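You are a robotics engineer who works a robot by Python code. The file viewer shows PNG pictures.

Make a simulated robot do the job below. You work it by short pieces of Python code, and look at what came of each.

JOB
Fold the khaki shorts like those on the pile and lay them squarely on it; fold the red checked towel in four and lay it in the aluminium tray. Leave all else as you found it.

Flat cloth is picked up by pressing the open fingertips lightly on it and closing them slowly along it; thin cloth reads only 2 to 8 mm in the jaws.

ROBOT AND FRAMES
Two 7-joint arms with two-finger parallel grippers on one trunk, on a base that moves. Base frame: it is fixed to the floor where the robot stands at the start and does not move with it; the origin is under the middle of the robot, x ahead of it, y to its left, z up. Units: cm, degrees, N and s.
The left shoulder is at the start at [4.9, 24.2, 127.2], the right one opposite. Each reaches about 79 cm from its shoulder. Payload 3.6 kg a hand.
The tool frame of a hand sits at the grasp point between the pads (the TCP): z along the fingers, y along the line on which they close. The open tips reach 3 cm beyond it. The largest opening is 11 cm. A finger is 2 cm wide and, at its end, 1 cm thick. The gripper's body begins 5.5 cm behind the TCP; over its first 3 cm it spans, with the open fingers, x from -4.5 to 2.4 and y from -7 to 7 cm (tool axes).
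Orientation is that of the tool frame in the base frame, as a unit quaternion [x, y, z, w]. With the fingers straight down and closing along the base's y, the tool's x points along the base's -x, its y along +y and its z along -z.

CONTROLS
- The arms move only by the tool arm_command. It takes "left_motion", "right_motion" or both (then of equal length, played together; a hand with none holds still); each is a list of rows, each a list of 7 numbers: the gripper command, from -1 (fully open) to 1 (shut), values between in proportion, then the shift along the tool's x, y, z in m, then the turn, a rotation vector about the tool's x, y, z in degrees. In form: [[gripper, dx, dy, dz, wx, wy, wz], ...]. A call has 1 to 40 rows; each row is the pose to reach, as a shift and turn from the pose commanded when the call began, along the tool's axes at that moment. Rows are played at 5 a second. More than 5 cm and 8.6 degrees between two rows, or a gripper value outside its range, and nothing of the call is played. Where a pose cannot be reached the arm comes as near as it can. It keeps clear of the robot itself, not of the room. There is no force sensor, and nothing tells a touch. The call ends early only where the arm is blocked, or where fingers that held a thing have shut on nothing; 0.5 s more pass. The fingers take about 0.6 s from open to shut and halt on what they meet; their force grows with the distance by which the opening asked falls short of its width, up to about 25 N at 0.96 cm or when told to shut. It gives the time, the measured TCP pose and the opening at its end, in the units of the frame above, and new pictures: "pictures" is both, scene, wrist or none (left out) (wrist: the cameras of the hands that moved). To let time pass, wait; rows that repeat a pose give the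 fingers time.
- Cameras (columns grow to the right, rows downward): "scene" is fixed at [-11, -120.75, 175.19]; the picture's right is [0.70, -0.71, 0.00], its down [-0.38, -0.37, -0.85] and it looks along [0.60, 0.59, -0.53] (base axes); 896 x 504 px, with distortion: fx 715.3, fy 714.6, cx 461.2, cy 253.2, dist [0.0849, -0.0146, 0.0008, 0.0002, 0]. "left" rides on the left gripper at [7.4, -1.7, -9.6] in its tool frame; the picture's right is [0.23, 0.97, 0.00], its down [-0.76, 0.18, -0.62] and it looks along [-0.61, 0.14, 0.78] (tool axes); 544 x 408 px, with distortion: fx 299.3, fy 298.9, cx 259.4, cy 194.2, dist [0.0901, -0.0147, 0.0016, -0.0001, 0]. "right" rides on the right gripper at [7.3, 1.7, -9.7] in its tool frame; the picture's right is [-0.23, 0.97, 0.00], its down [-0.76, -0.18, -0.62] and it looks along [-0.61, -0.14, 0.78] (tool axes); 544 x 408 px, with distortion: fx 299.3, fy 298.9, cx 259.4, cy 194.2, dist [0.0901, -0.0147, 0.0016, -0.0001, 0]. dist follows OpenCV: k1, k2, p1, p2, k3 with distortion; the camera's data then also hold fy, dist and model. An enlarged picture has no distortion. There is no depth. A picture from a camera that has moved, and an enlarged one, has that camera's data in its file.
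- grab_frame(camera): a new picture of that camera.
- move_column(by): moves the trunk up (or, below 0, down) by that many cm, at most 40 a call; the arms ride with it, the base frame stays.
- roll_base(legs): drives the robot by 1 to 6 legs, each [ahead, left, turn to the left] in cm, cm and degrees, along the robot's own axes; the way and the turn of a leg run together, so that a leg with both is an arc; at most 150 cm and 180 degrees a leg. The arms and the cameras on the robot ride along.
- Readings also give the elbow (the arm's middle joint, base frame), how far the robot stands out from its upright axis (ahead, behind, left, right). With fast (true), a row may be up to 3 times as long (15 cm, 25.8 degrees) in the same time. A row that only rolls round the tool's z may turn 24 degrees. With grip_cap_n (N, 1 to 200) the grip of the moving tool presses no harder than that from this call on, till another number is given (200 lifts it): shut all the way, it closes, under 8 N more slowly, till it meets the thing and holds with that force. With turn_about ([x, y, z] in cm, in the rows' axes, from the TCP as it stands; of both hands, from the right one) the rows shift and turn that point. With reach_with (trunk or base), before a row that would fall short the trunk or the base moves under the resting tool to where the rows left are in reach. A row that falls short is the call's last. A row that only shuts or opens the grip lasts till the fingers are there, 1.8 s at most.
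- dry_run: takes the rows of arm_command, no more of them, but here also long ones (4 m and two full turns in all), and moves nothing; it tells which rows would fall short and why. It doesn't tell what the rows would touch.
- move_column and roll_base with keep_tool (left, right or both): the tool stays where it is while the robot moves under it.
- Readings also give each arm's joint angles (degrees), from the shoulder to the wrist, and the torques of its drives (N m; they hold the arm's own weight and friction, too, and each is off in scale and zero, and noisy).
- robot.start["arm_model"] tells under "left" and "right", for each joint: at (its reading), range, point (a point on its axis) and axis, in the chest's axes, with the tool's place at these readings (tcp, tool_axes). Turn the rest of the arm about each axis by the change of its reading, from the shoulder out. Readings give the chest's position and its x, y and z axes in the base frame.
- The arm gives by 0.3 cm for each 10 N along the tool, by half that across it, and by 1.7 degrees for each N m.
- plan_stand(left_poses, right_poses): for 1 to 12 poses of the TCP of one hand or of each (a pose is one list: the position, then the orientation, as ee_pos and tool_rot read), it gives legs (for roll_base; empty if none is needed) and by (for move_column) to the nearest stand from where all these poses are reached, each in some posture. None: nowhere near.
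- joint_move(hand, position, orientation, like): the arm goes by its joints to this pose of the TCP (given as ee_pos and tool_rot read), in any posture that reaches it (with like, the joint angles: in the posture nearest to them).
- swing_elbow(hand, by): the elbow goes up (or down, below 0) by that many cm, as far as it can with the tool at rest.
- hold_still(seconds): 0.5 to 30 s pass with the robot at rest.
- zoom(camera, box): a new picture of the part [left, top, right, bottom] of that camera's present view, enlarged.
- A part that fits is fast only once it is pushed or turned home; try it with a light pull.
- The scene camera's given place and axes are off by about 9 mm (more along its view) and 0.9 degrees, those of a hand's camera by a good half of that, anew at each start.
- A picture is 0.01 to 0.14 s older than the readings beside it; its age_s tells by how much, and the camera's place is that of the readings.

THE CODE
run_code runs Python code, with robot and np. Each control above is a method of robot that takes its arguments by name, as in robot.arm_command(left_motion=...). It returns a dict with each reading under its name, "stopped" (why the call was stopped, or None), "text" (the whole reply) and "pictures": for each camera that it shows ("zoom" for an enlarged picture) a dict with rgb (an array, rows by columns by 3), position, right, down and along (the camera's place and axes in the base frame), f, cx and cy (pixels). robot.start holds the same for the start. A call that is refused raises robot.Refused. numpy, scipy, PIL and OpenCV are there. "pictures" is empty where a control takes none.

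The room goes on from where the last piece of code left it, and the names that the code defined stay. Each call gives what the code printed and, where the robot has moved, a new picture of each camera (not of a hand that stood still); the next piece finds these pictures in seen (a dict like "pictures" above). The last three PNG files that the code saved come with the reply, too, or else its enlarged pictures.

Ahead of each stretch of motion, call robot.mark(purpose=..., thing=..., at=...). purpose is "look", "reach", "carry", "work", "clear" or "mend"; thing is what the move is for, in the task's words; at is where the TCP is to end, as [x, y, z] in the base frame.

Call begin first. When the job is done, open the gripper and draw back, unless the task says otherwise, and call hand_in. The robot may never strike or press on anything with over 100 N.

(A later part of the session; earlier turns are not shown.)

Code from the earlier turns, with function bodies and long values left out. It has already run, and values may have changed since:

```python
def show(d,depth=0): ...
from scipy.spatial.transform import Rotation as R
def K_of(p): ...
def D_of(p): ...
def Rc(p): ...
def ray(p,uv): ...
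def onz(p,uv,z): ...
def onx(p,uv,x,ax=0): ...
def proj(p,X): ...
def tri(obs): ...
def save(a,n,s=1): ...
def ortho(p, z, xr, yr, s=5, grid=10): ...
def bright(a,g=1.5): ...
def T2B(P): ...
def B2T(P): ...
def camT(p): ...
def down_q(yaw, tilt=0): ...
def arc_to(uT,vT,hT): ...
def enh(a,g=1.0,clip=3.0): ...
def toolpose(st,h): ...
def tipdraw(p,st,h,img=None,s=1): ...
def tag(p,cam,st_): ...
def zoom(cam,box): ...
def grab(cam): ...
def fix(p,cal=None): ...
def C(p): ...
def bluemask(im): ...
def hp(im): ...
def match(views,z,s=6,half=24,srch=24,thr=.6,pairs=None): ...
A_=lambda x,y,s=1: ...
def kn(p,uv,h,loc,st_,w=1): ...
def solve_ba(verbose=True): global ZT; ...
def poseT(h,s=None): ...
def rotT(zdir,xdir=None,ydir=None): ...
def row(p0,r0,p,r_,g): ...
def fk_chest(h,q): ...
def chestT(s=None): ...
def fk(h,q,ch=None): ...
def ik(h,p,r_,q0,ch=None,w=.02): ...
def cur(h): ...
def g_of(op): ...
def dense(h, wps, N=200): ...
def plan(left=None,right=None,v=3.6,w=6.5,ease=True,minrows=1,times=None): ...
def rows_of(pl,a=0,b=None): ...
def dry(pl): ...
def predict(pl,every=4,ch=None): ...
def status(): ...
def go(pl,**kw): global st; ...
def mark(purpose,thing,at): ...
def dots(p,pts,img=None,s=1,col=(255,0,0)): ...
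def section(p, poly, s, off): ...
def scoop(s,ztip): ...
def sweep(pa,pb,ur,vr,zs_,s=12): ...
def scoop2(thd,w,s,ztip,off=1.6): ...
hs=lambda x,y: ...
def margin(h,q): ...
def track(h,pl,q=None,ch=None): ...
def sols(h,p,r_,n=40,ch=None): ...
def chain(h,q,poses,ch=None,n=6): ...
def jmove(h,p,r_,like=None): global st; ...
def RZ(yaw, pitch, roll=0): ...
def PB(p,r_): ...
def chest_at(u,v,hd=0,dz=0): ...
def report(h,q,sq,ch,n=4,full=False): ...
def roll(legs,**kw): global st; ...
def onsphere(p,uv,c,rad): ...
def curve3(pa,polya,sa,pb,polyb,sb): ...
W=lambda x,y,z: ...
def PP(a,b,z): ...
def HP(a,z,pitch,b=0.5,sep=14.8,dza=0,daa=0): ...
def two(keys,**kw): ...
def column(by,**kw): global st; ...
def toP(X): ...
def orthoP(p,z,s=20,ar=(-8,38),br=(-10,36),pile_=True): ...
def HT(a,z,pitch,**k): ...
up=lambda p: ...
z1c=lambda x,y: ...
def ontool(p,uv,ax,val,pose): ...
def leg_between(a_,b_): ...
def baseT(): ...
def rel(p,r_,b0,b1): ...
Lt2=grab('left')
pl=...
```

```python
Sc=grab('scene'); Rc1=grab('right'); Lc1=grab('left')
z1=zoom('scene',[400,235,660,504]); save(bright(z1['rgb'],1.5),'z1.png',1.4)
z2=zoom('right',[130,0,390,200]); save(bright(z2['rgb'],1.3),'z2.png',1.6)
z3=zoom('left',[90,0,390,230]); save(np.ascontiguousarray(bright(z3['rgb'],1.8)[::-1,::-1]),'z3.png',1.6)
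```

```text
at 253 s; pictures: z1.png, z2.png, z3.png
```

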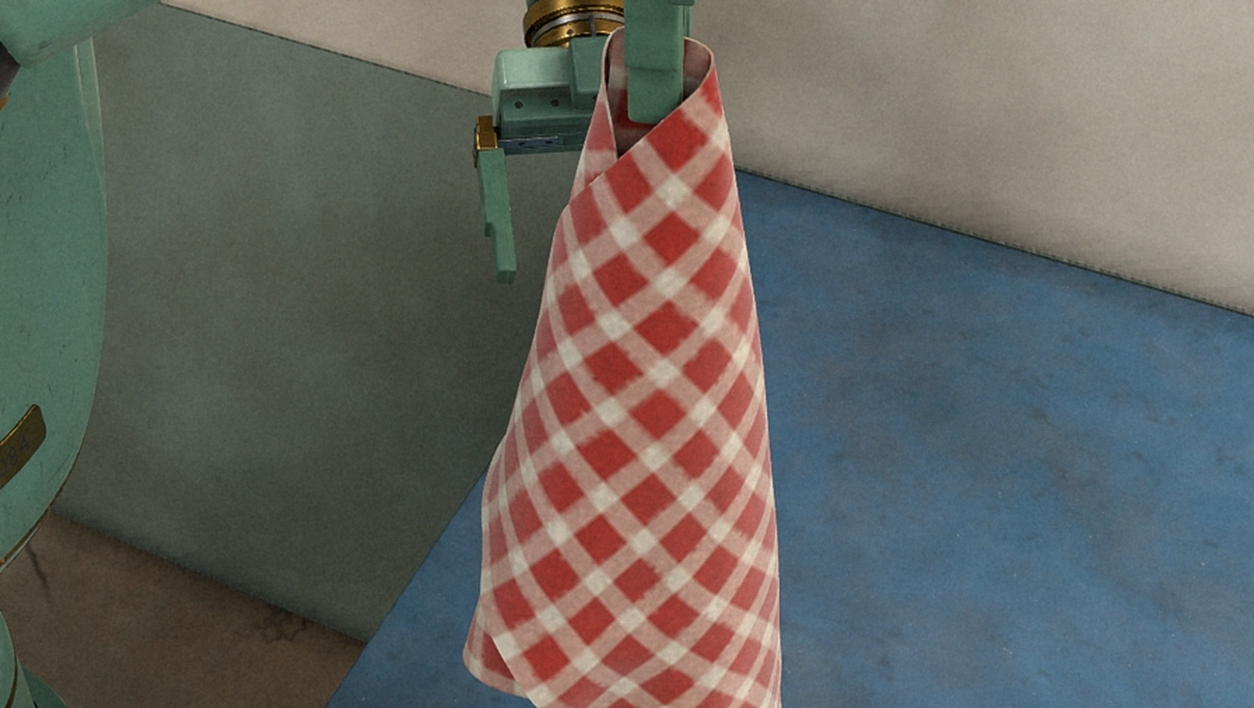

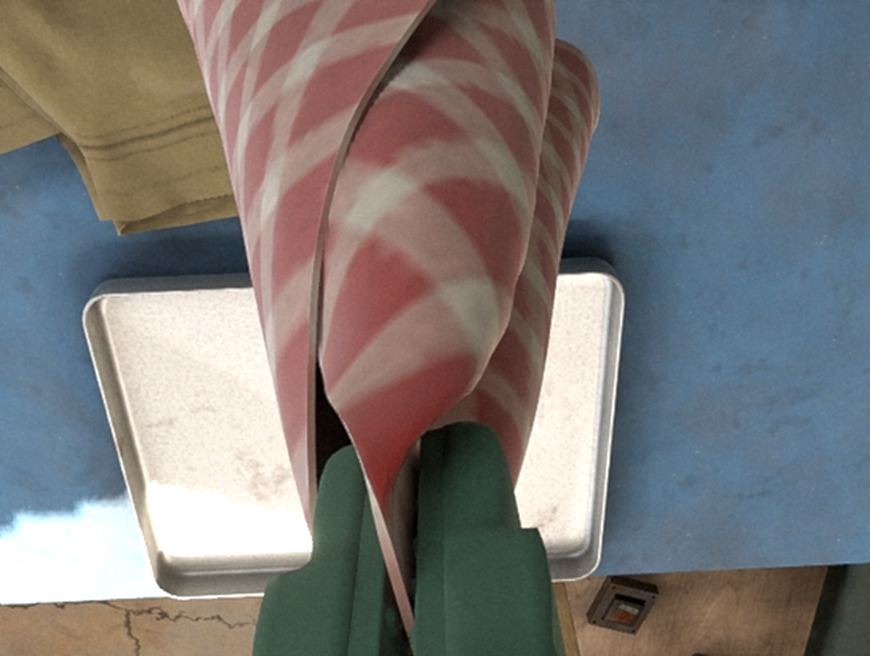

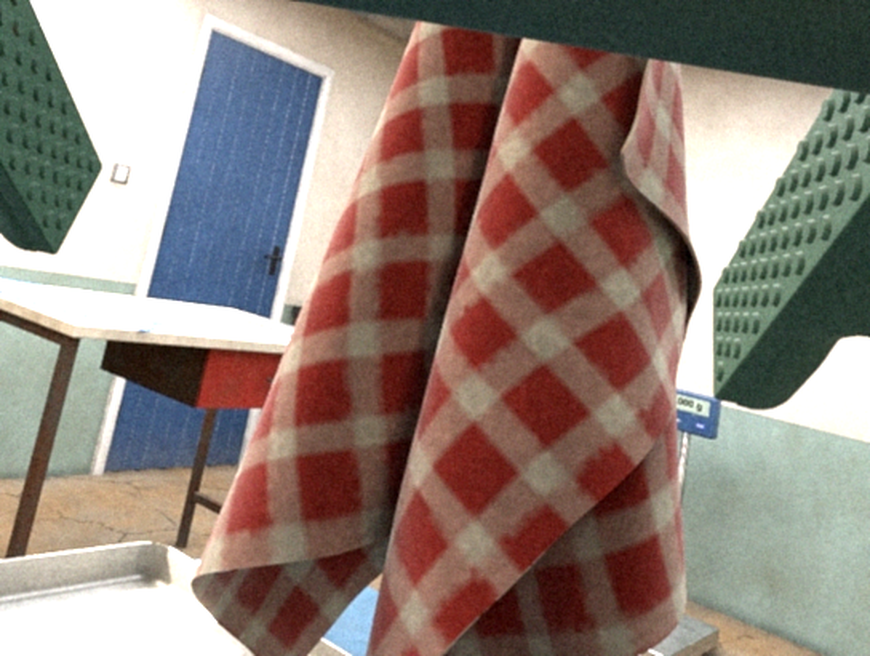

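```python
print(z3['rgb'].shape, C(z3)['position'], C(Lc1)['position'])
H,W=z3['rgb'].shape[:2]
fl=lambda x,y,s=1.6:(W-1-((x+.5)/s-.5),H-1-((y+.5)/s-.5))
for nm,uv in dict(A=(622,152),long1=(645,65),short1=(665,215),short2=(697,270),flute=(197,582),roll=(690,610)).items():
    c_=C(z3); d=ray(c_,[fl(*uv)])[0]; print(nm,[ (np.array(c_['position'])+d*t).round(1) for t in (24,27,30,33)])
# the same ray in the scene picture and the right picture
c_=C(z3); d=ray(c_,[fl(622,152)])[0]; pts=[np.array(c_['position'])+d*t for t in (22,24,26,28,30,32)]
d=ray(c_,[fl(697,270)])[0]; pts+=[np.array(c_['position'])+d*t for t in (24,26,28,30,32,34)]
save(dots(z1,pts,bright(z1['rgb'],1.5),1.4,(255,255,0)),'d1.png')
save(dots(Rc1,pts,bright(Rc1['rgb'],1.3),2,(255,255,0)),'d2.png')
```

```text
(410, 544, 3) [  2.96 -35.56 107.8 ] [  2.96 -35.56 107.8 ]
A [array([ 12.8, -57. , 112. ]), array([ 14. , -59.7, 112.5]), array([ 15.3, -62.4, 113.1]), array([ 16.5, -65.1, 113.6])]
long1 [array([ 12.4, -56.6, 114.3]), array([ 13.6, -59.3, 115.1]), array([ 14.7, -61.9, 115.9]), array([ 15.9, -64.6, 116.7])]
short1 [array([ 11.7, -57.7, 110.6]), array([ 12.8, -60.5, 110.9]), array([ 13.9, -63.3, 111.3]), array([ 15. , -66.1, 111.6])]
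short2 [array([ 10.8, -58.2, 109.3]), array([ 11.8, -61. , 109.5]), array([ 12.8, -63.8, 109.7]), array([ 13.8, -66.7, 109.9])]
flute [array([ 19.1, -51.4,  99.7]), array([ 21.1, -53.4,  98.7]), array([ 23.1, -55.4,  97.7]), array([ 25.1, -57.3,  96.7])]
roll [array([  9.8, -57.7, 101.7]), array([ 10.6, -60.5, 101. ]), array([ 11.5, -63.3, 100.2]), array([ 12.3, -66.1,  99.4])]
at 253 s; pictures: d1.png, d2.png
```

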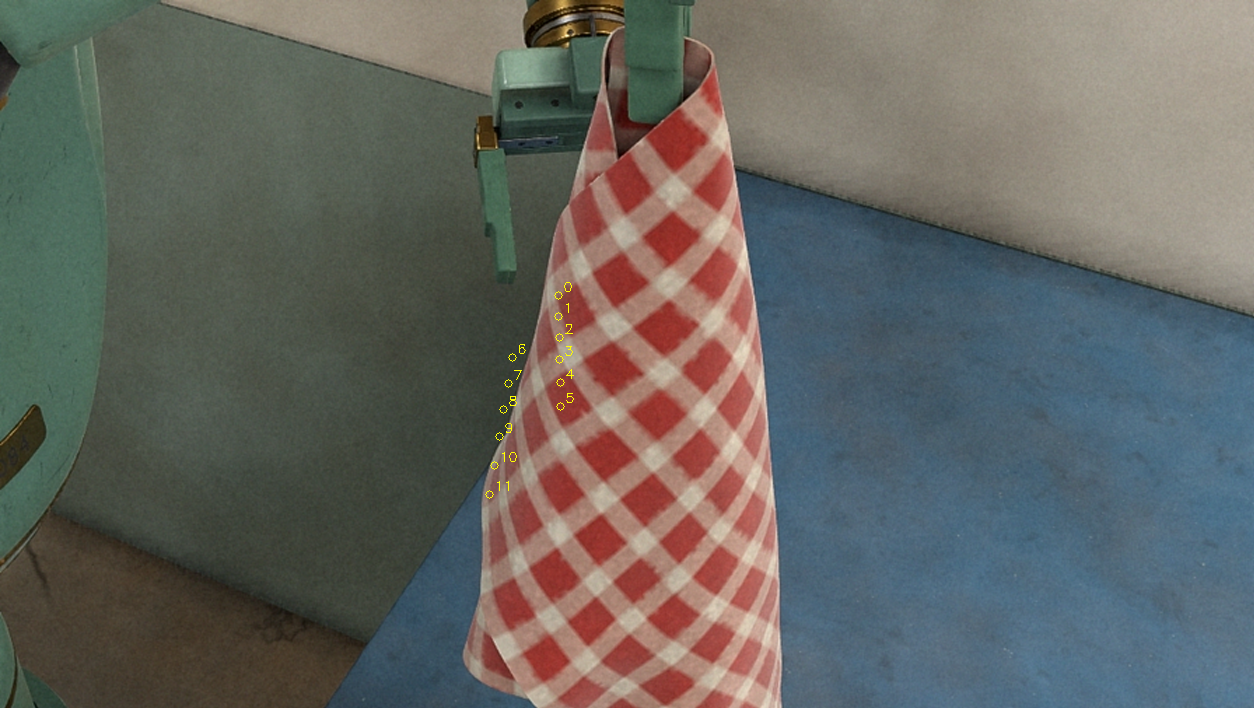

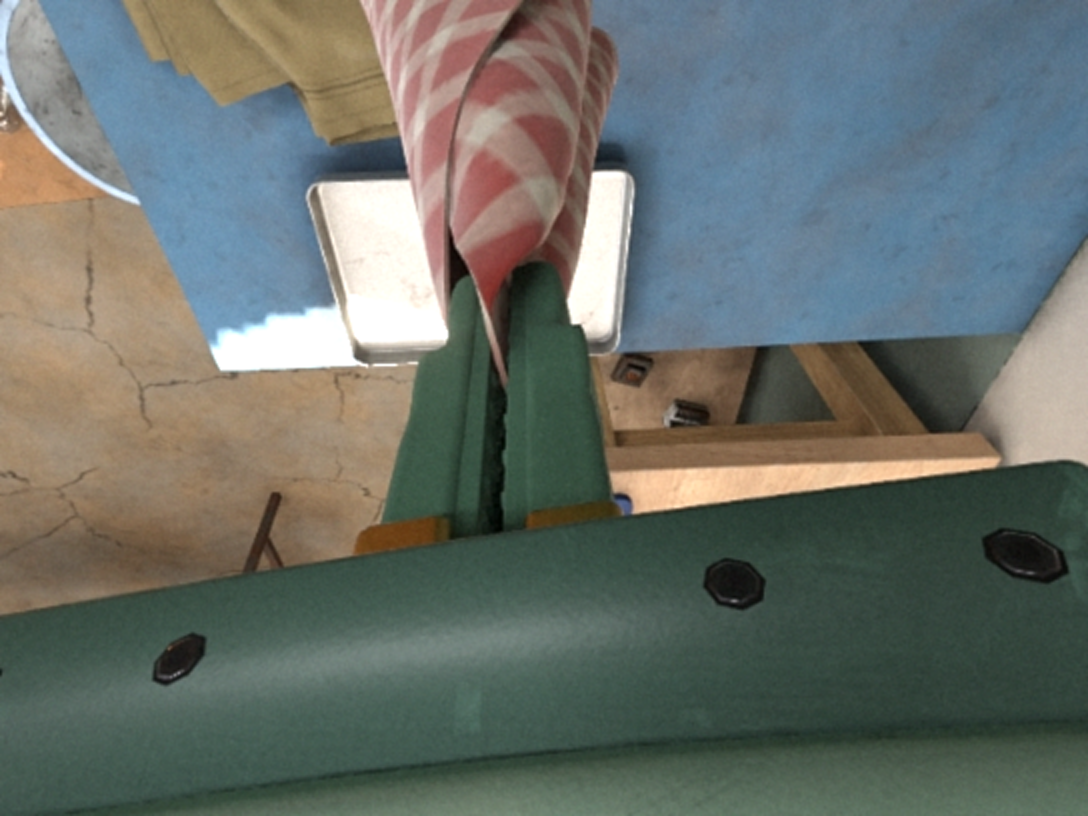

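```python
def CZ(phi,pitch,tilt,xin):
    # cloth-plane frame: forward phi, plane pitched down by pitch; tool z tilted toward the right (+) by tilt within that plane; x toward right (xin=+1) or left (-1)
    r_=RZ(phi,pitch,0); r_=r_*R.from_euler('y',tilt,degrees=True)
    return r_ if xin>0 else r_*R.from_euler('z',180,degrees=True)
def branches(h,p,r_,ch=None,n=25):
    S_=sols(h,np.array(p,float),r_,n,ch); out={}
    for q in S_:
        k=(np.sign(q[5]),); 
        el=fk(h,q,ch)[2][3]
        out.setdefault(k,[]).append((q,el))
    for k,v_ in out.items():
        print('  ',k,len(v_)); 
        for q,el in v_[:2]: print('      ',q.round(),el.round())
ch1=chest_at(-25,-72,62,-8)
print(CZ(90,60,40,1).as_matrix().round(2))
for nm,p,r_,ch in [('grasp',(18,-66,113),RZ(-50,-20,90),None),('hang',(22,-62,148),RZ(-30,40,90),None),('curt',(22,-55,140),CZ(0,60,40,1),None),
   ('land',(8,-50,137),CZ(95,60,40,1),ch1),('far',(6,-20,108),CZ(95,55,40,1),ch1),('end',(8,-48,84),CZ(95,55,40,1),ch1)]:
    print(nm); branches('left',p,r_,ch)
```

```text
[[ 0.77 -0.    0.64]
 [-0.32 -0.87  0.38]
 [ 0.56 -0.5  -0.66]]
grasp
   (np.float64(1.0),) 11
       [ 18.  33. -45. 112.  29.  15.  -3.] [-13. -31. 105.]
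       [ 23.  37. -52. 112.  47.  20. -21.] [-12. -30. 107.]
   (np.float64(-1.0),) 8
       [  2.   9. -18. 112. 116. -32. -81.] [-20. -43. 100.]
       [  17.   32.  -44.  112. -150.  -14. -170.] [-14. -32. 105.]
hang
   (np.float64(-1.0),) 8
       [120.  34. -69.  99. 117. -99.  71.] [  2. -32. 145.]
       [ 110.   29.  -54.   99.  116. -115.   77.] [  5. -34. 141.]
   (np.float64(1.0),) 10
       [ 135.   36.  -89.   99. -106.   82. -163.] [ -2. -31. 149.]
       [ 93.   9. -24.  99. 159. 164. 133.] [  9. -43. 134.]
curt
   (np.float64(1.0),) 5
       [  81.   33.  -26.  101. -136.  124.  -84.] [  5. -31. 128.]
       [-27. 134.  49. 101. -46.  53. -83.] [ -9. -26. 151.]
   (np.float64(-1.0),) 12
       [115.  53. -79. 101. 136. -78. 155.] [ -3. -24. 140.]
       [110.  52. -72. 101. 135. -82. 158.] [ -2. -24. 138.]
land
   (np.float64(1.0),) 4
       [ 149.   -9.  -90.   84. -105.   83.    9.] [-29. -45. 148.]
       [ 132.  -12.  -73.   84. -134.  107.   -1.] [-26. -41. 143.]
   (np.float64(-1.0),) 3
       [ 123.  -15.  -64.   84.  111. -121. -108.] [-23. -40. 139.]
       [ 115.  -20.  -56.   84.  109. -135. -103.] [-21. -40. 136.]
far
   (np.float64(-1.0),) 11
       [  94.   14.  -97.   86.   62.  -64. -143.] [-34. -27. 123.]
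       [  81.   14.  -79.   86.   58.  -75. -151.] [-34. -28. 117.]
   (np.float64(1.0),) 7
       [ 112.    8. -123.   86. -139.   45.   26.] [-32. -30. 132.]
       [ 110.    9. -119.   86. -141.   48.   23.] [-32. -29. 131.]
end
   (np.float64(1.0),) 6
       [ 21. -11. -72.  81. 130.  78. -12.] [-32. -52.  95.]
       [  57.  -12. -110.   81.  156.   89.   23.] [-25. -41. 105.]
   (np.float64(-1.0),) 5
       [  56.  -12. -109.   81.   28.  -89. -106.] [-26. -41. 104.]
       [  71.  -19. -126.   81.   41.  -86.  -89.] [-21. -40. 111.]
at 253 s; pictures: none, as the robot has not moved
```

```python
mark('carry','red checked towel',(23,-64,150))
pl=plan(right=[((23,-64,150),RZ(36,58,115),1)],v=2.6,w=5)
predict(pl,4)
if dry(pl): go(pl)
status()
```

```text
right 0 [ 123.   -4.  -90.   57.  158. -124.   96.] elbow [  5. -90. 147.] err 0.0 0.0
right 4 [ 129.   -2.  -83.   54.  146. -115.   89.] elbow [  3. -91. 150.] err 0.0 0.0
right 7 [ 132.   -2.  -80.   51.  139. -109.   85.] elbow [  2. -91. 151.] err 0.0 0.0
8 rows: every row is in reach
left p [ 10.99 -45.03 109.04] z [ 0.47 -0.75 -0.47] x [-0.25  0.4  -0.88] open 10.99 elbow [-19. -15. 130.] q [ 74.  90. -99. 127. 143. -18. -69.] dev [-0.01 -0.03  0.04]
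right p [ 22.96 -63.99 149.92] z [ 0.43  0.31 -0.85] x [-0.87 -0.11 -0.48] open 0.19 elbow [  2. -91. 151.] q [ 132.   -2.  -79.   52.  138. -110.   85.] dev [-0.04  0.01 -0.08]
base [-26.28 -70.82] hd 0.1 chest [-24.17 -70.77 131.44] bow 3.3 [-42.8, 33.5] [52.0, 31.0, 62.0, 30.0] t 255.5
at 256 s; pictures: scene, right
```

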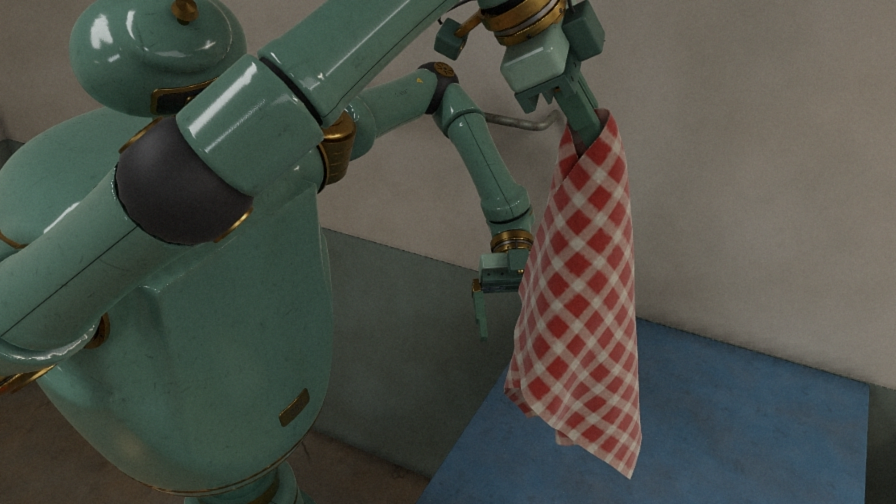

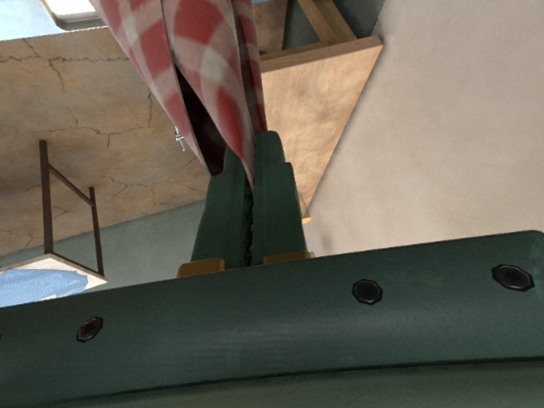

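```python
Lc2=grab('left'); Sc2=grab('scene')
z1=zoom('scene',[460,320,700,500]); save(bright(z1['rgb'],1.6),'z1.png',1.3)
z3=zoom('left',[120,0,420,230]); save(np.ascontiguousarray(bright(z3['rgb'],1.8)[::-1,::-1]),'z3.png',1.8)
z1b=zoom('scene',[460,320,700,500]); print(np.abs(z1b['rgb'].astype(int)-z1['rgb']).mean())
save(np.ascontiguousarray(bright(Lc2['rgb'],1.5)[::-1,::-1]),'l.png',1.5)
```

```text
1.9515847037925842
at 260 s; pictures: z1.png, z3.png, l.png
```

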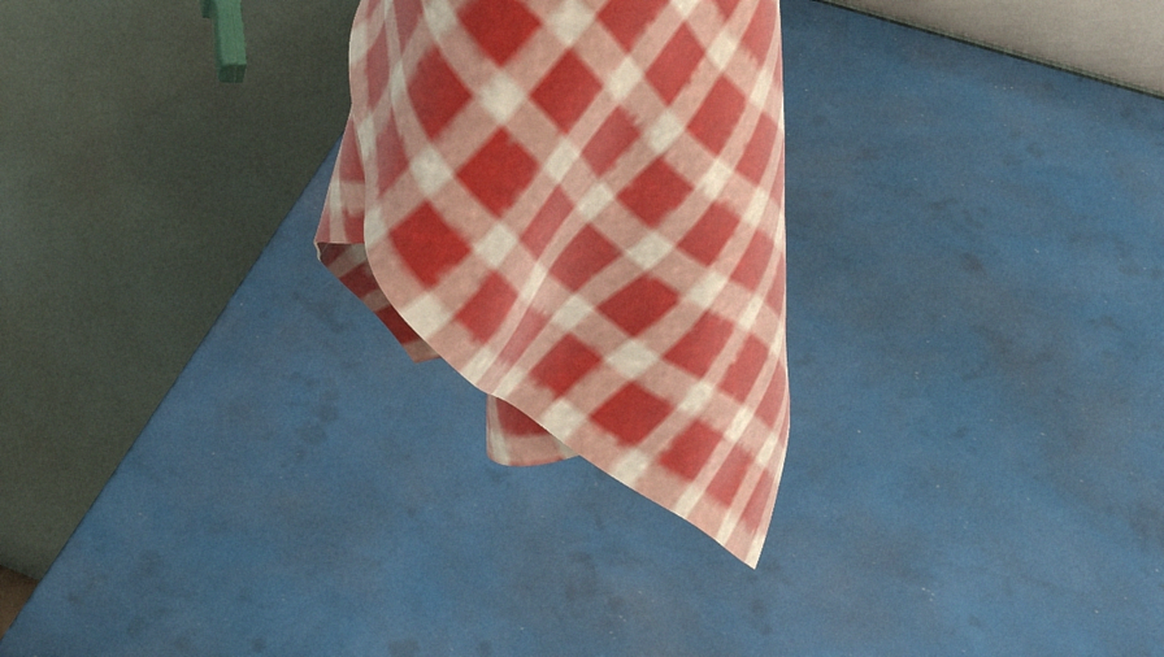

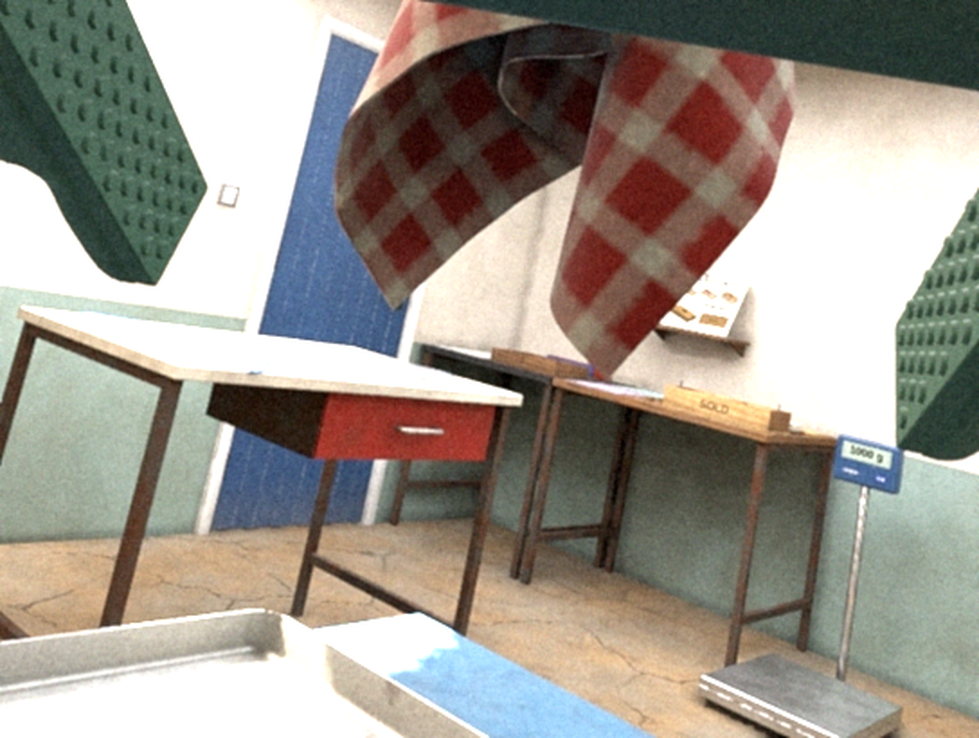

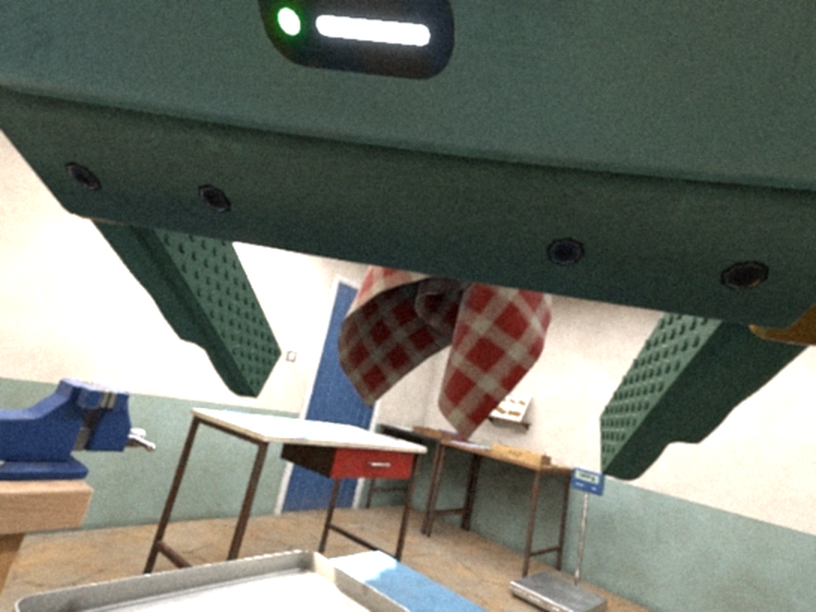

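```python
H,W=z3['rgb'].shape[:2]
fl=lambda x,y,s=1.8:(W-1-((x+.5)/s-.5),H-1-((y+.5)/s-.5))
T_=lambda a_,b_: tri([(C(z3),fl(*a_)),(C(z1),A_(*b_,1.3))])
print("A'",T_((395,310),(755,569)))
print("B'",T_((600,381),(416,362)))
print("B' short edge bend",T_((770,190),(318,255)))
print("flute",T_((503,90),(490,460)))
print("A' short", T_((580,165),(520,408)), T_((470,240),(640,490)))
# trace edges
def ray3(uv,ts): 
    c_=C(z3); d=ray(c_,[fl(*uv)])[0]; return [np.array(c_['position'])+d*t for t in ts]
pts=ray3((690,285),(22,24,26,28,30))+ray3((553,310),(24,26,28,30,32))+ray3((760,200),(22,24,26,28,30))
print(np.array(pts).round(1))
save(dots(z1,pts,bright(z1['rgb'],1.6),1.3,(255,255,0)),'d1.png')
```

```text
A' (array([ 32.03, -64.2 , 106.36]), [0.04945010428112538, 0.049450104281127415])
B' (array([ 18.86, -60.17, 105.96]), [0.17091679147916894, 0.17091679147916386])
B' short edge bend (array([ 16.17, -63.22, 112.55]), [0.10676871290660003, 0.10676871290659878])
flute (array([ 26.7 , -66.79, 114.23]), [3.624682782135417, 3.624682782135431])
A' short (array([ 25.09, -66.43, 113.03]), [0.7294592396177145, 0.7294592396177183]) (array([ 28.63, -64.78, 109.38]), [0.5664939978966739, 0.5664939978966723])
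[[ 13.7 -54.7 108.8]
 [ 14.7 -56.5 108.9]
 [ 15.6 -58.2 109. ]
 [ 16.6 -60.  109.1]
 [ 17.6 -61.7 109.2]
 [ 17.3 -54.8 107.7]
 [ 18.4 -56.4 107.7]
 [ 19.6 -58.  107.7]
 [ 20.8 -59.7 107.7]
 [ 22.  -61.3 107.7]
 [ 12.6 -55.1 110.9]
 [ 13.4 -56.9 111.2]
 [ 14.3 -58.7 111.5]
 [ 15.2 -60.4 111.8]
 [ 16.1 -62.2 112.1]]
at 260 s; pictures: d1.png
```

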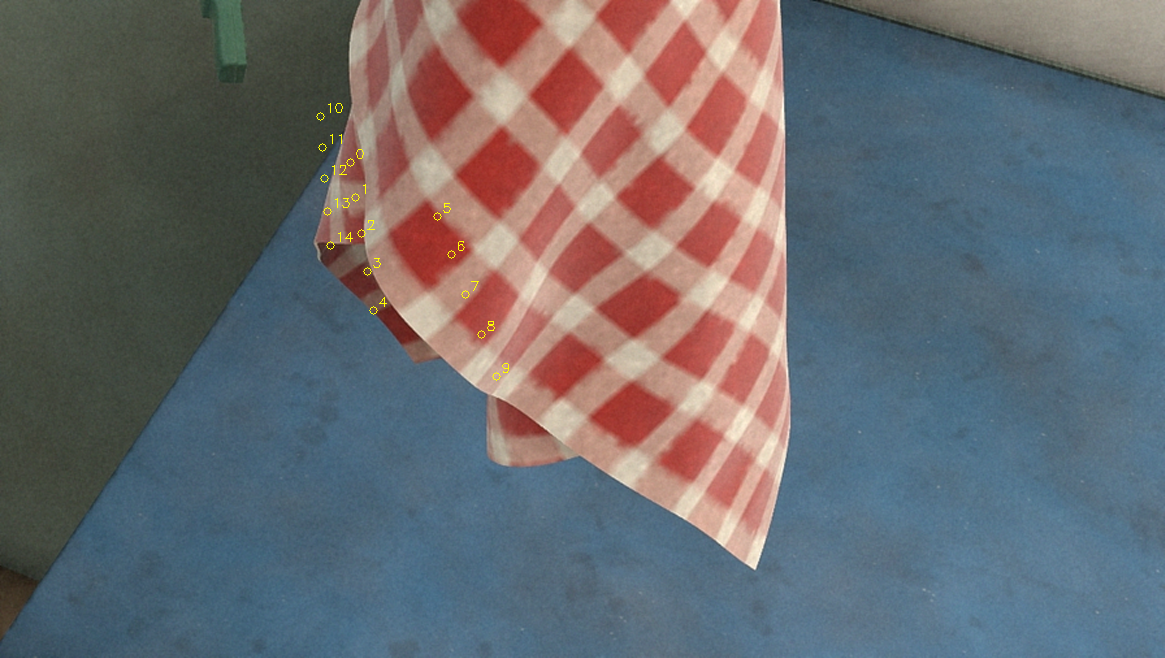

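```python
pl=plan(right=[((23.7,-63.3,150),RZ(30,58,124),1),((24.4,-62.6,150),RZ(24,57,134),1),((25,-62,150),RZ(19,56,143),1)],
        left=[((12.5,-47,108),RZ(-38,24,90),g_of(9.5)),((14.5,-50.5,106),RZ(-24,6,90),g_of(8)),((16,-53,104.5),RZ(-20,-17,90),g_of(7))],v=2.5,w=5.5)
predict(pl,2)
ok=dry(pl)
```

```text
left 0 [  74.   89. -100.  128.  140.  -15.  -67.] elbow [-19. -15. 130.] err 0.0 0.0
left 2 [  91.   88. -122.  131.  136.    1.  -70.] elbow [-19. -15. 130.] err 0.2 1.2
left 4 [  94.   83. -129.  136.  143.   23.  -85.] elbow [-16. -16. 130.] err 0.0 0.0
left 6 [  82.   76. -125.  135.  119.   44.  -75.] elbow [-13. -17. 128.] err 0.0 0.0
left 8 [  72.   67. -122.  131.  106.   64.  -77.] elbow [ -9. -19. 125.] err 0.0 0.0
left 10 [  65.   60. -119.  125.   92.   78.  -77.] elbow [ -7. -21. 122.] err 0.0 0.0
left 12 [  58.   54. -115.  116.   78.   88.  -77.] elbow [ -6. -23. 118.] err 0.0 0.0
left 14 [  55.   50. -113.  111.   72.   94.  -78.] elbow [ -6. -24. 117.] err 0.0 0.0
right 0 [ 132.   -2.  -80.   51.  138. -110.   86.] elbow [  2. -91. 151.] err 0.0 0.0
right 2 [ 132.   -4.  -81.   49.  138. -109.   91.] elbow [  1. -90. 151.] err 0.0 0.0
right 4 [ 133.   -5.  -83.   47.  139. -109.   97.] elbow [  1. -89. 151.] err 0.0 0.0
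right 6 [ 134.   -7.  -85.   45.  139. -108.  103.] elbow [  1. -88. 152.] err 0.0 0.0
right 8 [ 135.   -8.  -87.   43.  139. -108.  109.] elbow [  0. -88. 152.] err 0.0 0.0
right 10 [ 135.  -10.  -88.   41.  139. -107.  114.] elbow [  0. -87. 152.] err 0.0 0.0
right 12 [ 136.  -11.  -90.   40.  139. -107.  119.] elbow [ -0. -86. 152.] err 0.0 0.0
right 14 [ 136.  -12.  -90.   38.  139. -107.  122.] elbow [ -0. -86. 152.] err 0.0 0.0
15 rows: every row is in reach
at 260 s; pictures: scene
```

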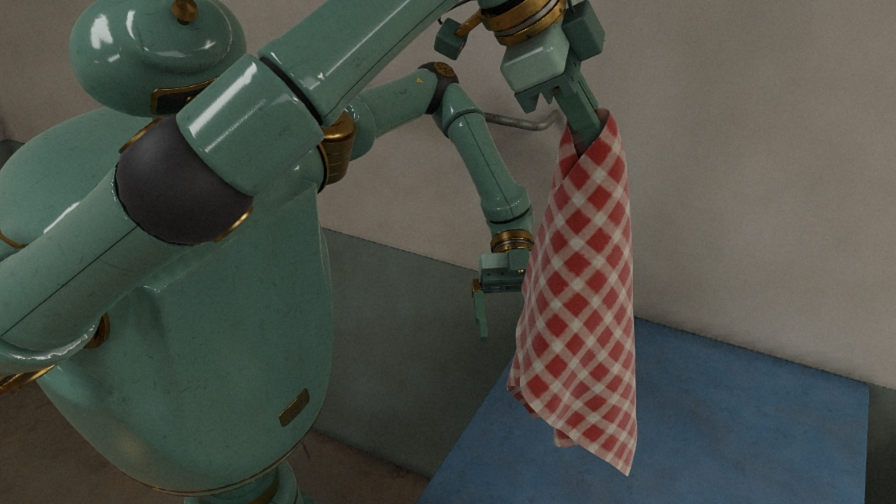

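```python
mark('reach','corner of the red checked towel',(16,-53,104.5))
if ok: go(pl)
status()
```

```text
left p [ 16.02 -53.   104.48] z [ 0.9  -0.33  0.29] x [ 0.27 -0.1  -0.96] open 6.91 elbow [-30. -43. 101.] q [ -16.    7.   -6.  111.  153.  -23. -135.] dev [ 0.02 -0.   -0.02]
right p [ 24.95 -62.02 149.89] z [ 0.53  0.18 -0.83] x [-0.73  0.59 -0.34] open 0.19 elbow [ -0. -86. 152.] q [ 136.  -12.  -90.   39.  139. -107.  122.] dev [-0.05 -0.02 -0.11]
base [-26.28 -70.82] hd 0.1 chest [-24.18 -70.79 131.45] bow 3.3 [-42.8, 33.5] [54.0, 31.0, 33.0, 30.0] t 267.0
at 267 s; pictures: scene, right, left
```

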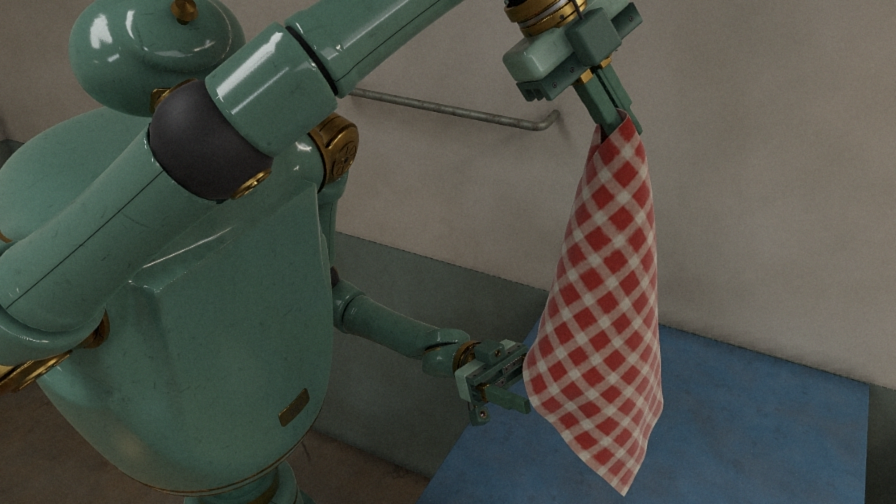

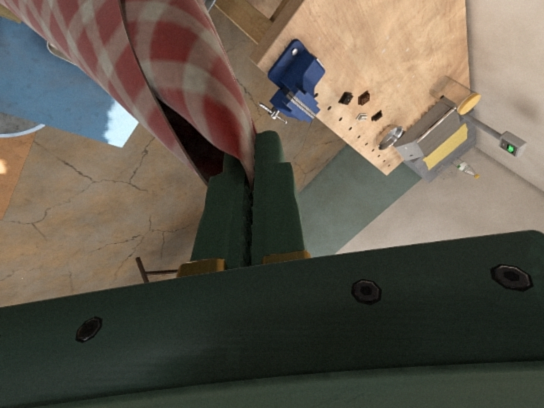

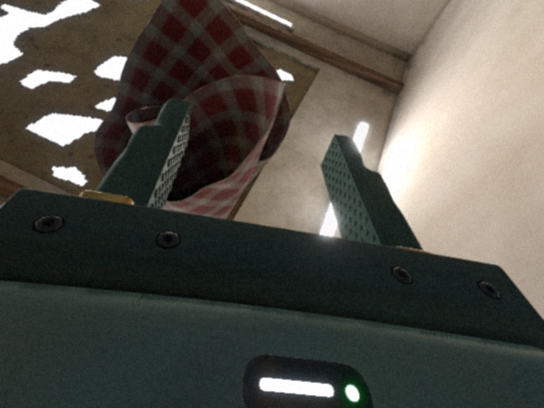

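```python
import time
time.sleep(1.5)
Lc3=grab('left'); Sc3=grab('scene')
z1=zoom('scene',[440,330,700,504]); save(bright(z1['rgb'],1.6),'z1.png',1.3)
z3=zoom('left',[70,0,390,240]); save(np.ascontiguousarray(bright(z3['rgb'],2.0)[::-1,::-1]),'z3.png',2)
save(np.ascontiguousarray(bright(Lc3['rgb'],1.8)[::-1,::-1]),'l.png',1.5)
```

```text
at 267 s; pictures: z1.png, z3.png, l.png
```

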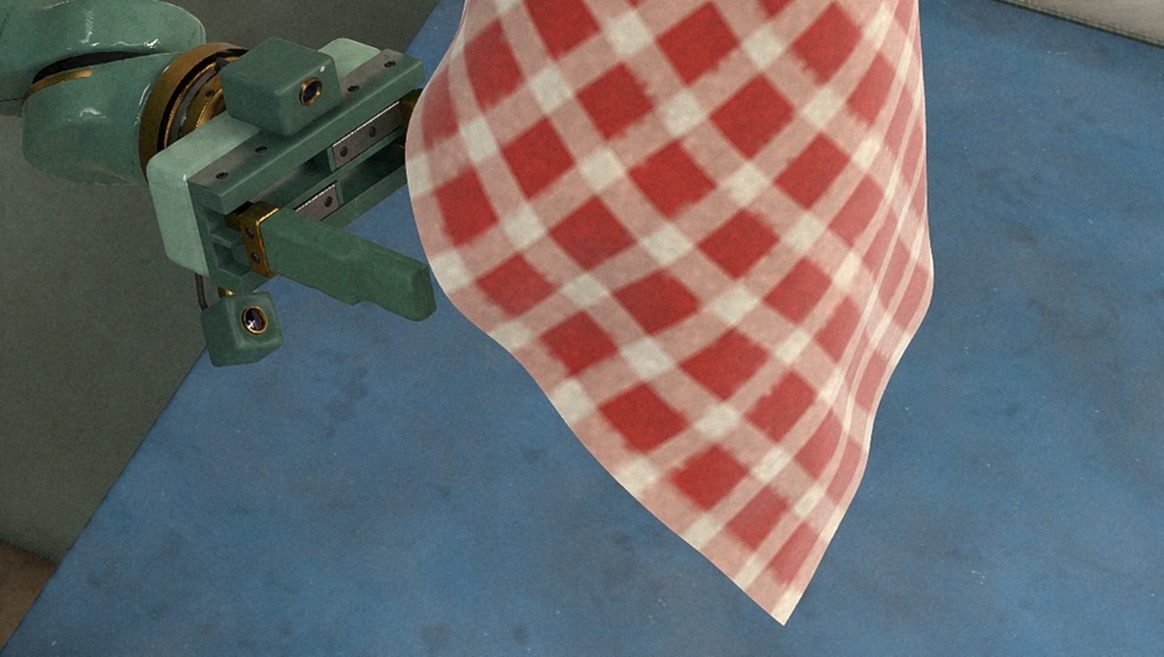

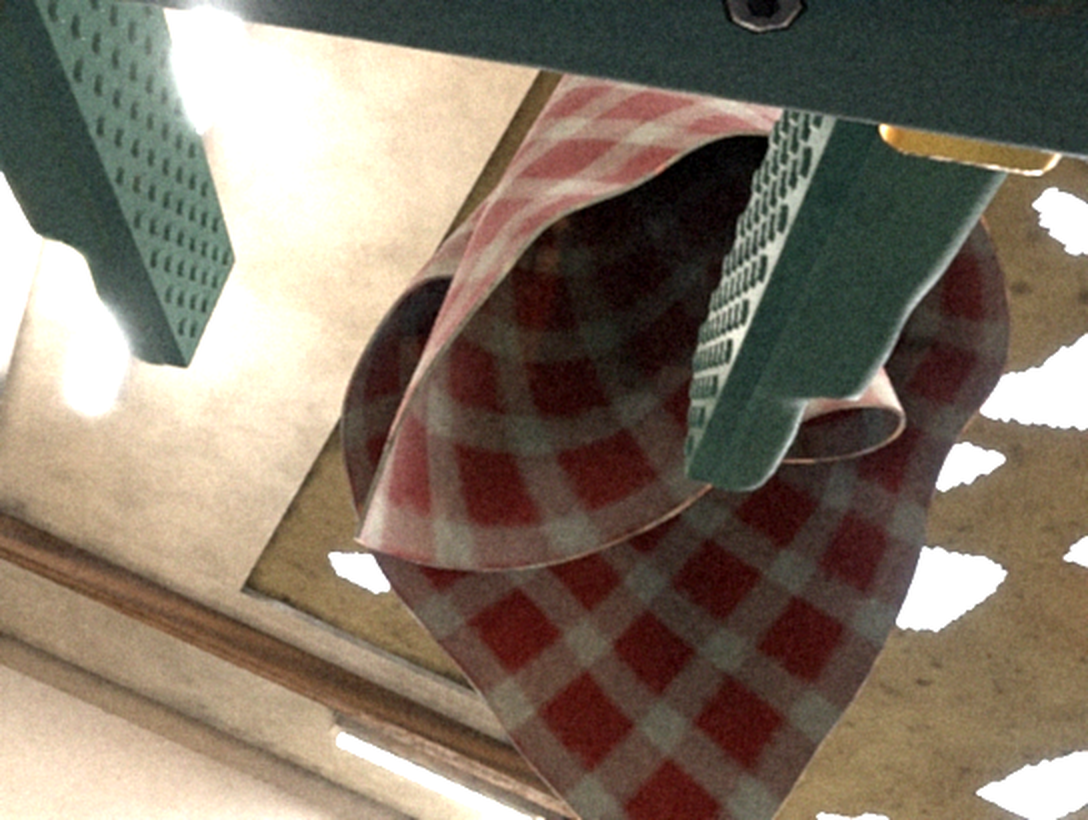

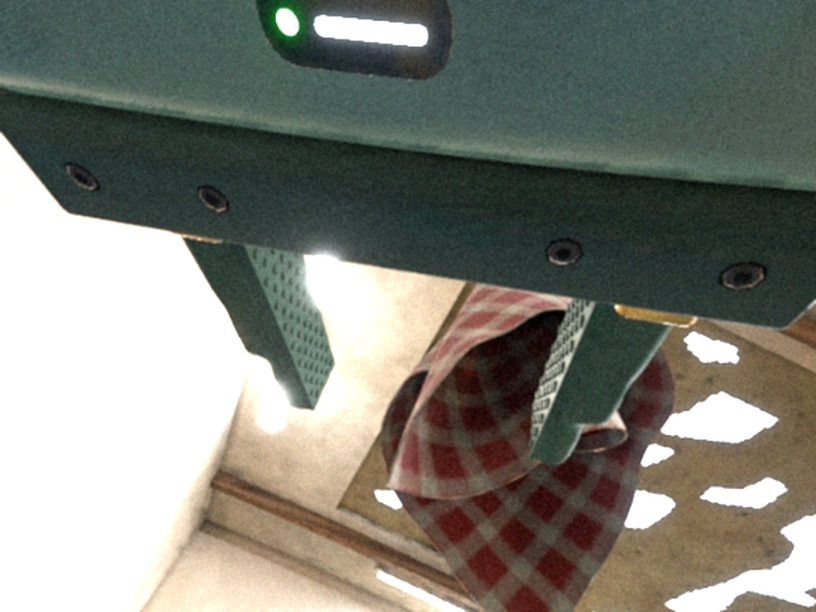

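```python
H,W=z3['rgb'].shape[:2]
fl=lambda x,y,s=2:(W-1-((x+.5)/s-.5),H-1-((y+.5)/s-.5))
pl_,rl_=poseT('left')
Bp=onz(C(z3),[fl(358,543)],106.0)[0]; print('B',Bp,'tool',rl_.inv().apply(Bp-pl_))
print('A via scene',onz(C(z1),[A_(785,626,1.3)],106.3)[0])
c_=C(z3); o=np.array(c_['position'])
def edgept(uv,z): return onz(c_,[fl(*uv)],z)[0]
# along the edges: height rises as on a cone hung from the grip (distance to M in the flat cloth)
for nm,uvs,dirn in (('short',[(385,460),(420,370),(480,290),(545,225),(640,180),(740,137)],0),('long',[(410,560),(455,567),(510,570),(565,558),(620,540),(700,490)],1)):
    prev=Bp; s=0
    for uv in uvs:
        best=None
        for z in np.arange(prev[2],prev[2]+8,.02):
            X=edgept(uv,z); s2=s+np.linalg.norm(X-prev)
            dM=np.hypot(27.7,32.5-s2) if dirn==0 else np.hypot(27.7-s2,32.5)
            e=abs((z-106)-(42.7-dM)*1.03)
            if best is None or e<best[0]: best=(e,X,s2)
        e,prev,s=best; print(nm,prev.round(1),'s %.1f e %.2f'%(s,e),'tool',rl_.inv().apply(prev-pl_).round(1))
```

```text
B [ 24.15 -54.65 106.  ] tool [0.93 1.26 8.28]
A via scene [ 32.47 -67.05 106.3 ]
short [ 23.2 -54.5 107.1] s 1.5 e 0.01 tool [-0.4  1.1  7.7]
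short [ 22.1 -54.4 108.4] s 3.2 e 0.00 tool [-2.   0.8  7.1]
short [ 20.9 -54.7 109.8] s 5.1 e 0.01 tool [-3.6  0.1  6.5]
short [ 19.8 -55.4 111.1] s 6.8 e 0.00 tool [-5.1 -0.9  6.1]
short [ 18.9 -56.8 112.7] s 9.2 e 0.00 tool [-6.7 -2.5  6.2]
short [ 17.9 -58.5 114.3] s 11.7 e 0.01 tool [-8.4 -4.4  6.3]
long [ 34.4 -58.  113.2] s 13.0 e 0.00 tool [-2.9  1.7 20.7]
long [ 34.7 -59.4 113.9] s 14.6 e 0.00 tool [-3.3  0.4 21.6]
long [ 34.6 -61.1 114.5] s 16.4 e 0.01 tool [-3.8 -1.2 22.3]
long [ 33.6 -62.4 115.1] s 18.1 e 0.01 tool [-4.4 -2.7 22. ]
long [ 32.3 -63.6 115.5] s 19.9 e 0.01 tool [-5.1 -4.2 21.3]
long [ 29.6 -64.6 116.1] s 22.9 e 0.00 tool [-6.3 -6.2 19.4]
at 267 s; pictures: none, as the robot has not moved
```

```python
for slope in (0.45,0.6,0.7):
  prev=Bp; s=0; print(slope)
  for uv in [(410,560),(455,567),(510,570),(565,558),(620,540),(700,490)]:
    zs=np.arange(prev[2],prev[2]+3,.01); X=np.array([edgept(uv,z) for z in zs]); ds=np.linalg.norm(X-prev,axis=1); e=(zs-prev[2])-slope*ds
    i=np.argmax(e>0) if (e>0).any() else np.argmax(e)
    prev=X[i]; s+=ds[i]; print('  ',prev.round(1),'s %.1f e %.2f'%(s,e[i]),'tool',rl_.inv().apply(prev-pl_).round(1))
z4=zoom('left',[190,30,330,135]); save(np.ascontiguousarray(enh(bright(z4['rgb'],2.0))[::-1,::-1]),'z4.png',1.8)
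```

```text
0.45
   [ 25.  -55.8 106.7] s 1.6 e 0.00 tool [0.6 0.4 9.7]
   [ 25.3 -56.8 107.3] s 2.8 e 0.00 tool [ 0.3 -0.3 10.4]
   [ 25.5 -58.  107.9] s 4.1 e 0.00 tool [-0.2 -1.4 11.1]
   [ 25.1 -58.9 108.4] s 5.3 e 0.00 tool [-0.7 -2.4 11.2]
   [ 24.5 -59.8 108.9] s 6.5 e 0.00 tool [-1.3 -3.5 11.2]
   [ 23.1 -60.8 109.8] s 8.4 e 0.00 tool [-2.4 -4.9 10.5]
0.6
   [ 25.9 -56.  107.4] s 2.7 e -0.21 tool [ 0.2  0.6 10.8]
   [ 27.6 -57.4 108.9] s 5.3 e -0.10 tool [-0.6 -0.2 13.1]
   [ 30.  -59.5 111.2] s 9.2 e -0.05 tool [-2.  -1.3 16.7]
   [ 30.  -60.9 112.3] s 11.0 e 0.00 tool [-2.8 -2.6 17.5]
   [ 29.7 -62.3 113.3] s 12.7 e 0.00 tool [-3.8 -4.  17.9]
   [ 28.3 -63.8 114.9] s 15.4 e 0.01 tool [-5.6 -5.9 17.6]
0.7
   [ 25.  -55.8 106.7] s 1.6 e -0.41 tool [0.6 0.4 9.6]
   [ 25.6 -56.9 107.4] s 3.0 e -0.27 tool [ 0.2 -0.3 10.7]
   [ 26.3 -58.3 108.5] s 4.9 e -0.28 tool [-0.5 -1.4 12.2]
   [ 27.  -59.7 109.9] s 7.1 e -0.08 tool [-1.5 -2.5 13.7]
   [ 27.8 -61.4 111.7] s 9.6 e 0.00 tool [-2.9 -3.8 15.4]
   [ 26.9 -63.  113.5] s 12.2 e 0.00 tool [-4.7 -5.6 15.7]
at 267 s; pictures: z4.png
```

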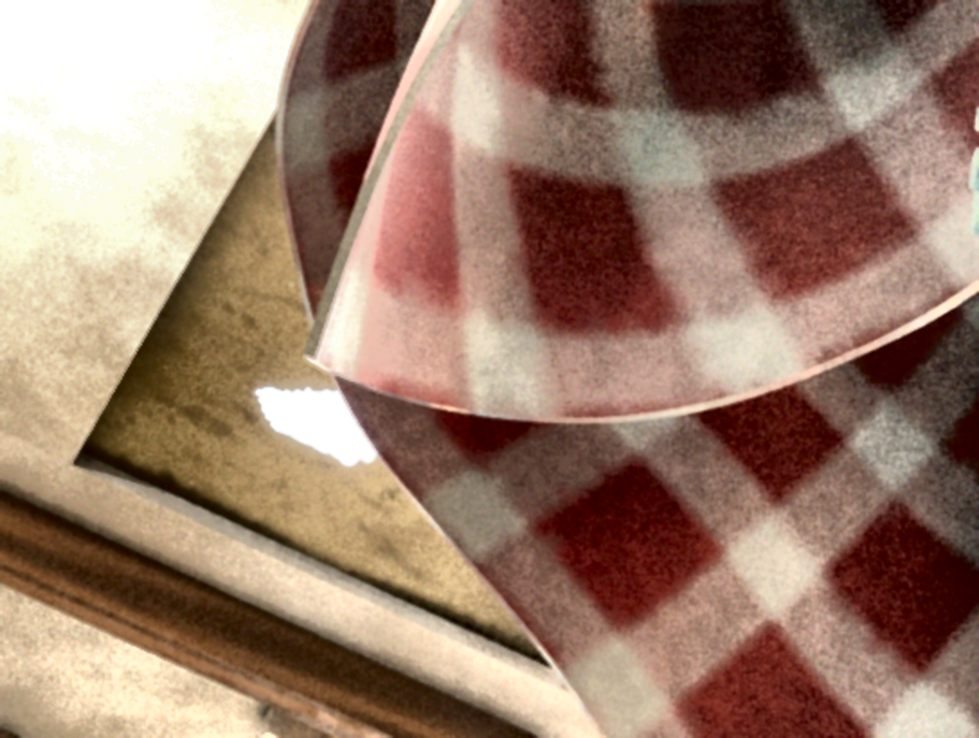

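```python
mark('reach','corner of the red checked towel',(23.1,-54.7,107.5))
pl=plan(left=[((19.8,-52.3,105.7),RZ(-36,-22,90),g_of(6.2)),((23.1,-54.7,107.5),RZ(-40,-24,90),g_of(5.6))],v=2.0,w=5)
predict(pl,3)
if dry(pl): go(pl)
status()
Lc4=grab('left'); save(np.ascontiguousarray(bright(Lc4['rgb'],1.8)[::-1,::-1]),'l.png',1.8)
z1=zoom('scene',[440,300,700,474]); save(bright(z1['rgb'],1.6),'z1.png',1.0)
```

```text
left 0 [ -15.    8.   -6.  110.  154.  -24. -133.] elbow [-29. -42. 101.] err 0.0 0.0
left 3 [  -6.   17.   -8.  102.  161.  -35. -123.] elbow [-24. -38. 101.] err 0.0 0.0
left 6 [   4.   19.  -13.   95.  162.  -39. -118.] elbow [-19. -37. 102.] err 0.0 0.0
left 7 [   5.   19.  -13.   94.  162.  -39. -118.] elbow [-18. -37. 102.] err 0.0 0.0
8 rows: every row is in reach
left p [ 23.16 -54.66 107.54] z [ 0.7  -0.59  0.41] x [ 0.31 -0.26 -0.91] open 5.66 elbow [-19. -43. 100.] q [   4.    8.   -2.   95.  142.  -48. -100.] dev [0.06 0.04 0.04]
right p [ 24.97 -61.99 149.9 ] z [ 0.53  0.18 -0.83] x [-0.73  0.59 -0.34] open 0.19 elbow [ -0. -86. 152.] q [ 136.  -12.  -90.   39.  139. -107.  122.] dev [-0.03  0.01 -0.1 ]
base [-26.28 -70.82] hd 0.1 chest [-24.16 -70.77 131.44] bow 3.3 [-42.8, 33.5] [54.0, 31.0, 34.0, 30.0] t 269.1
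at 269 s; pictures: scene, left, l.png, z1.png
```

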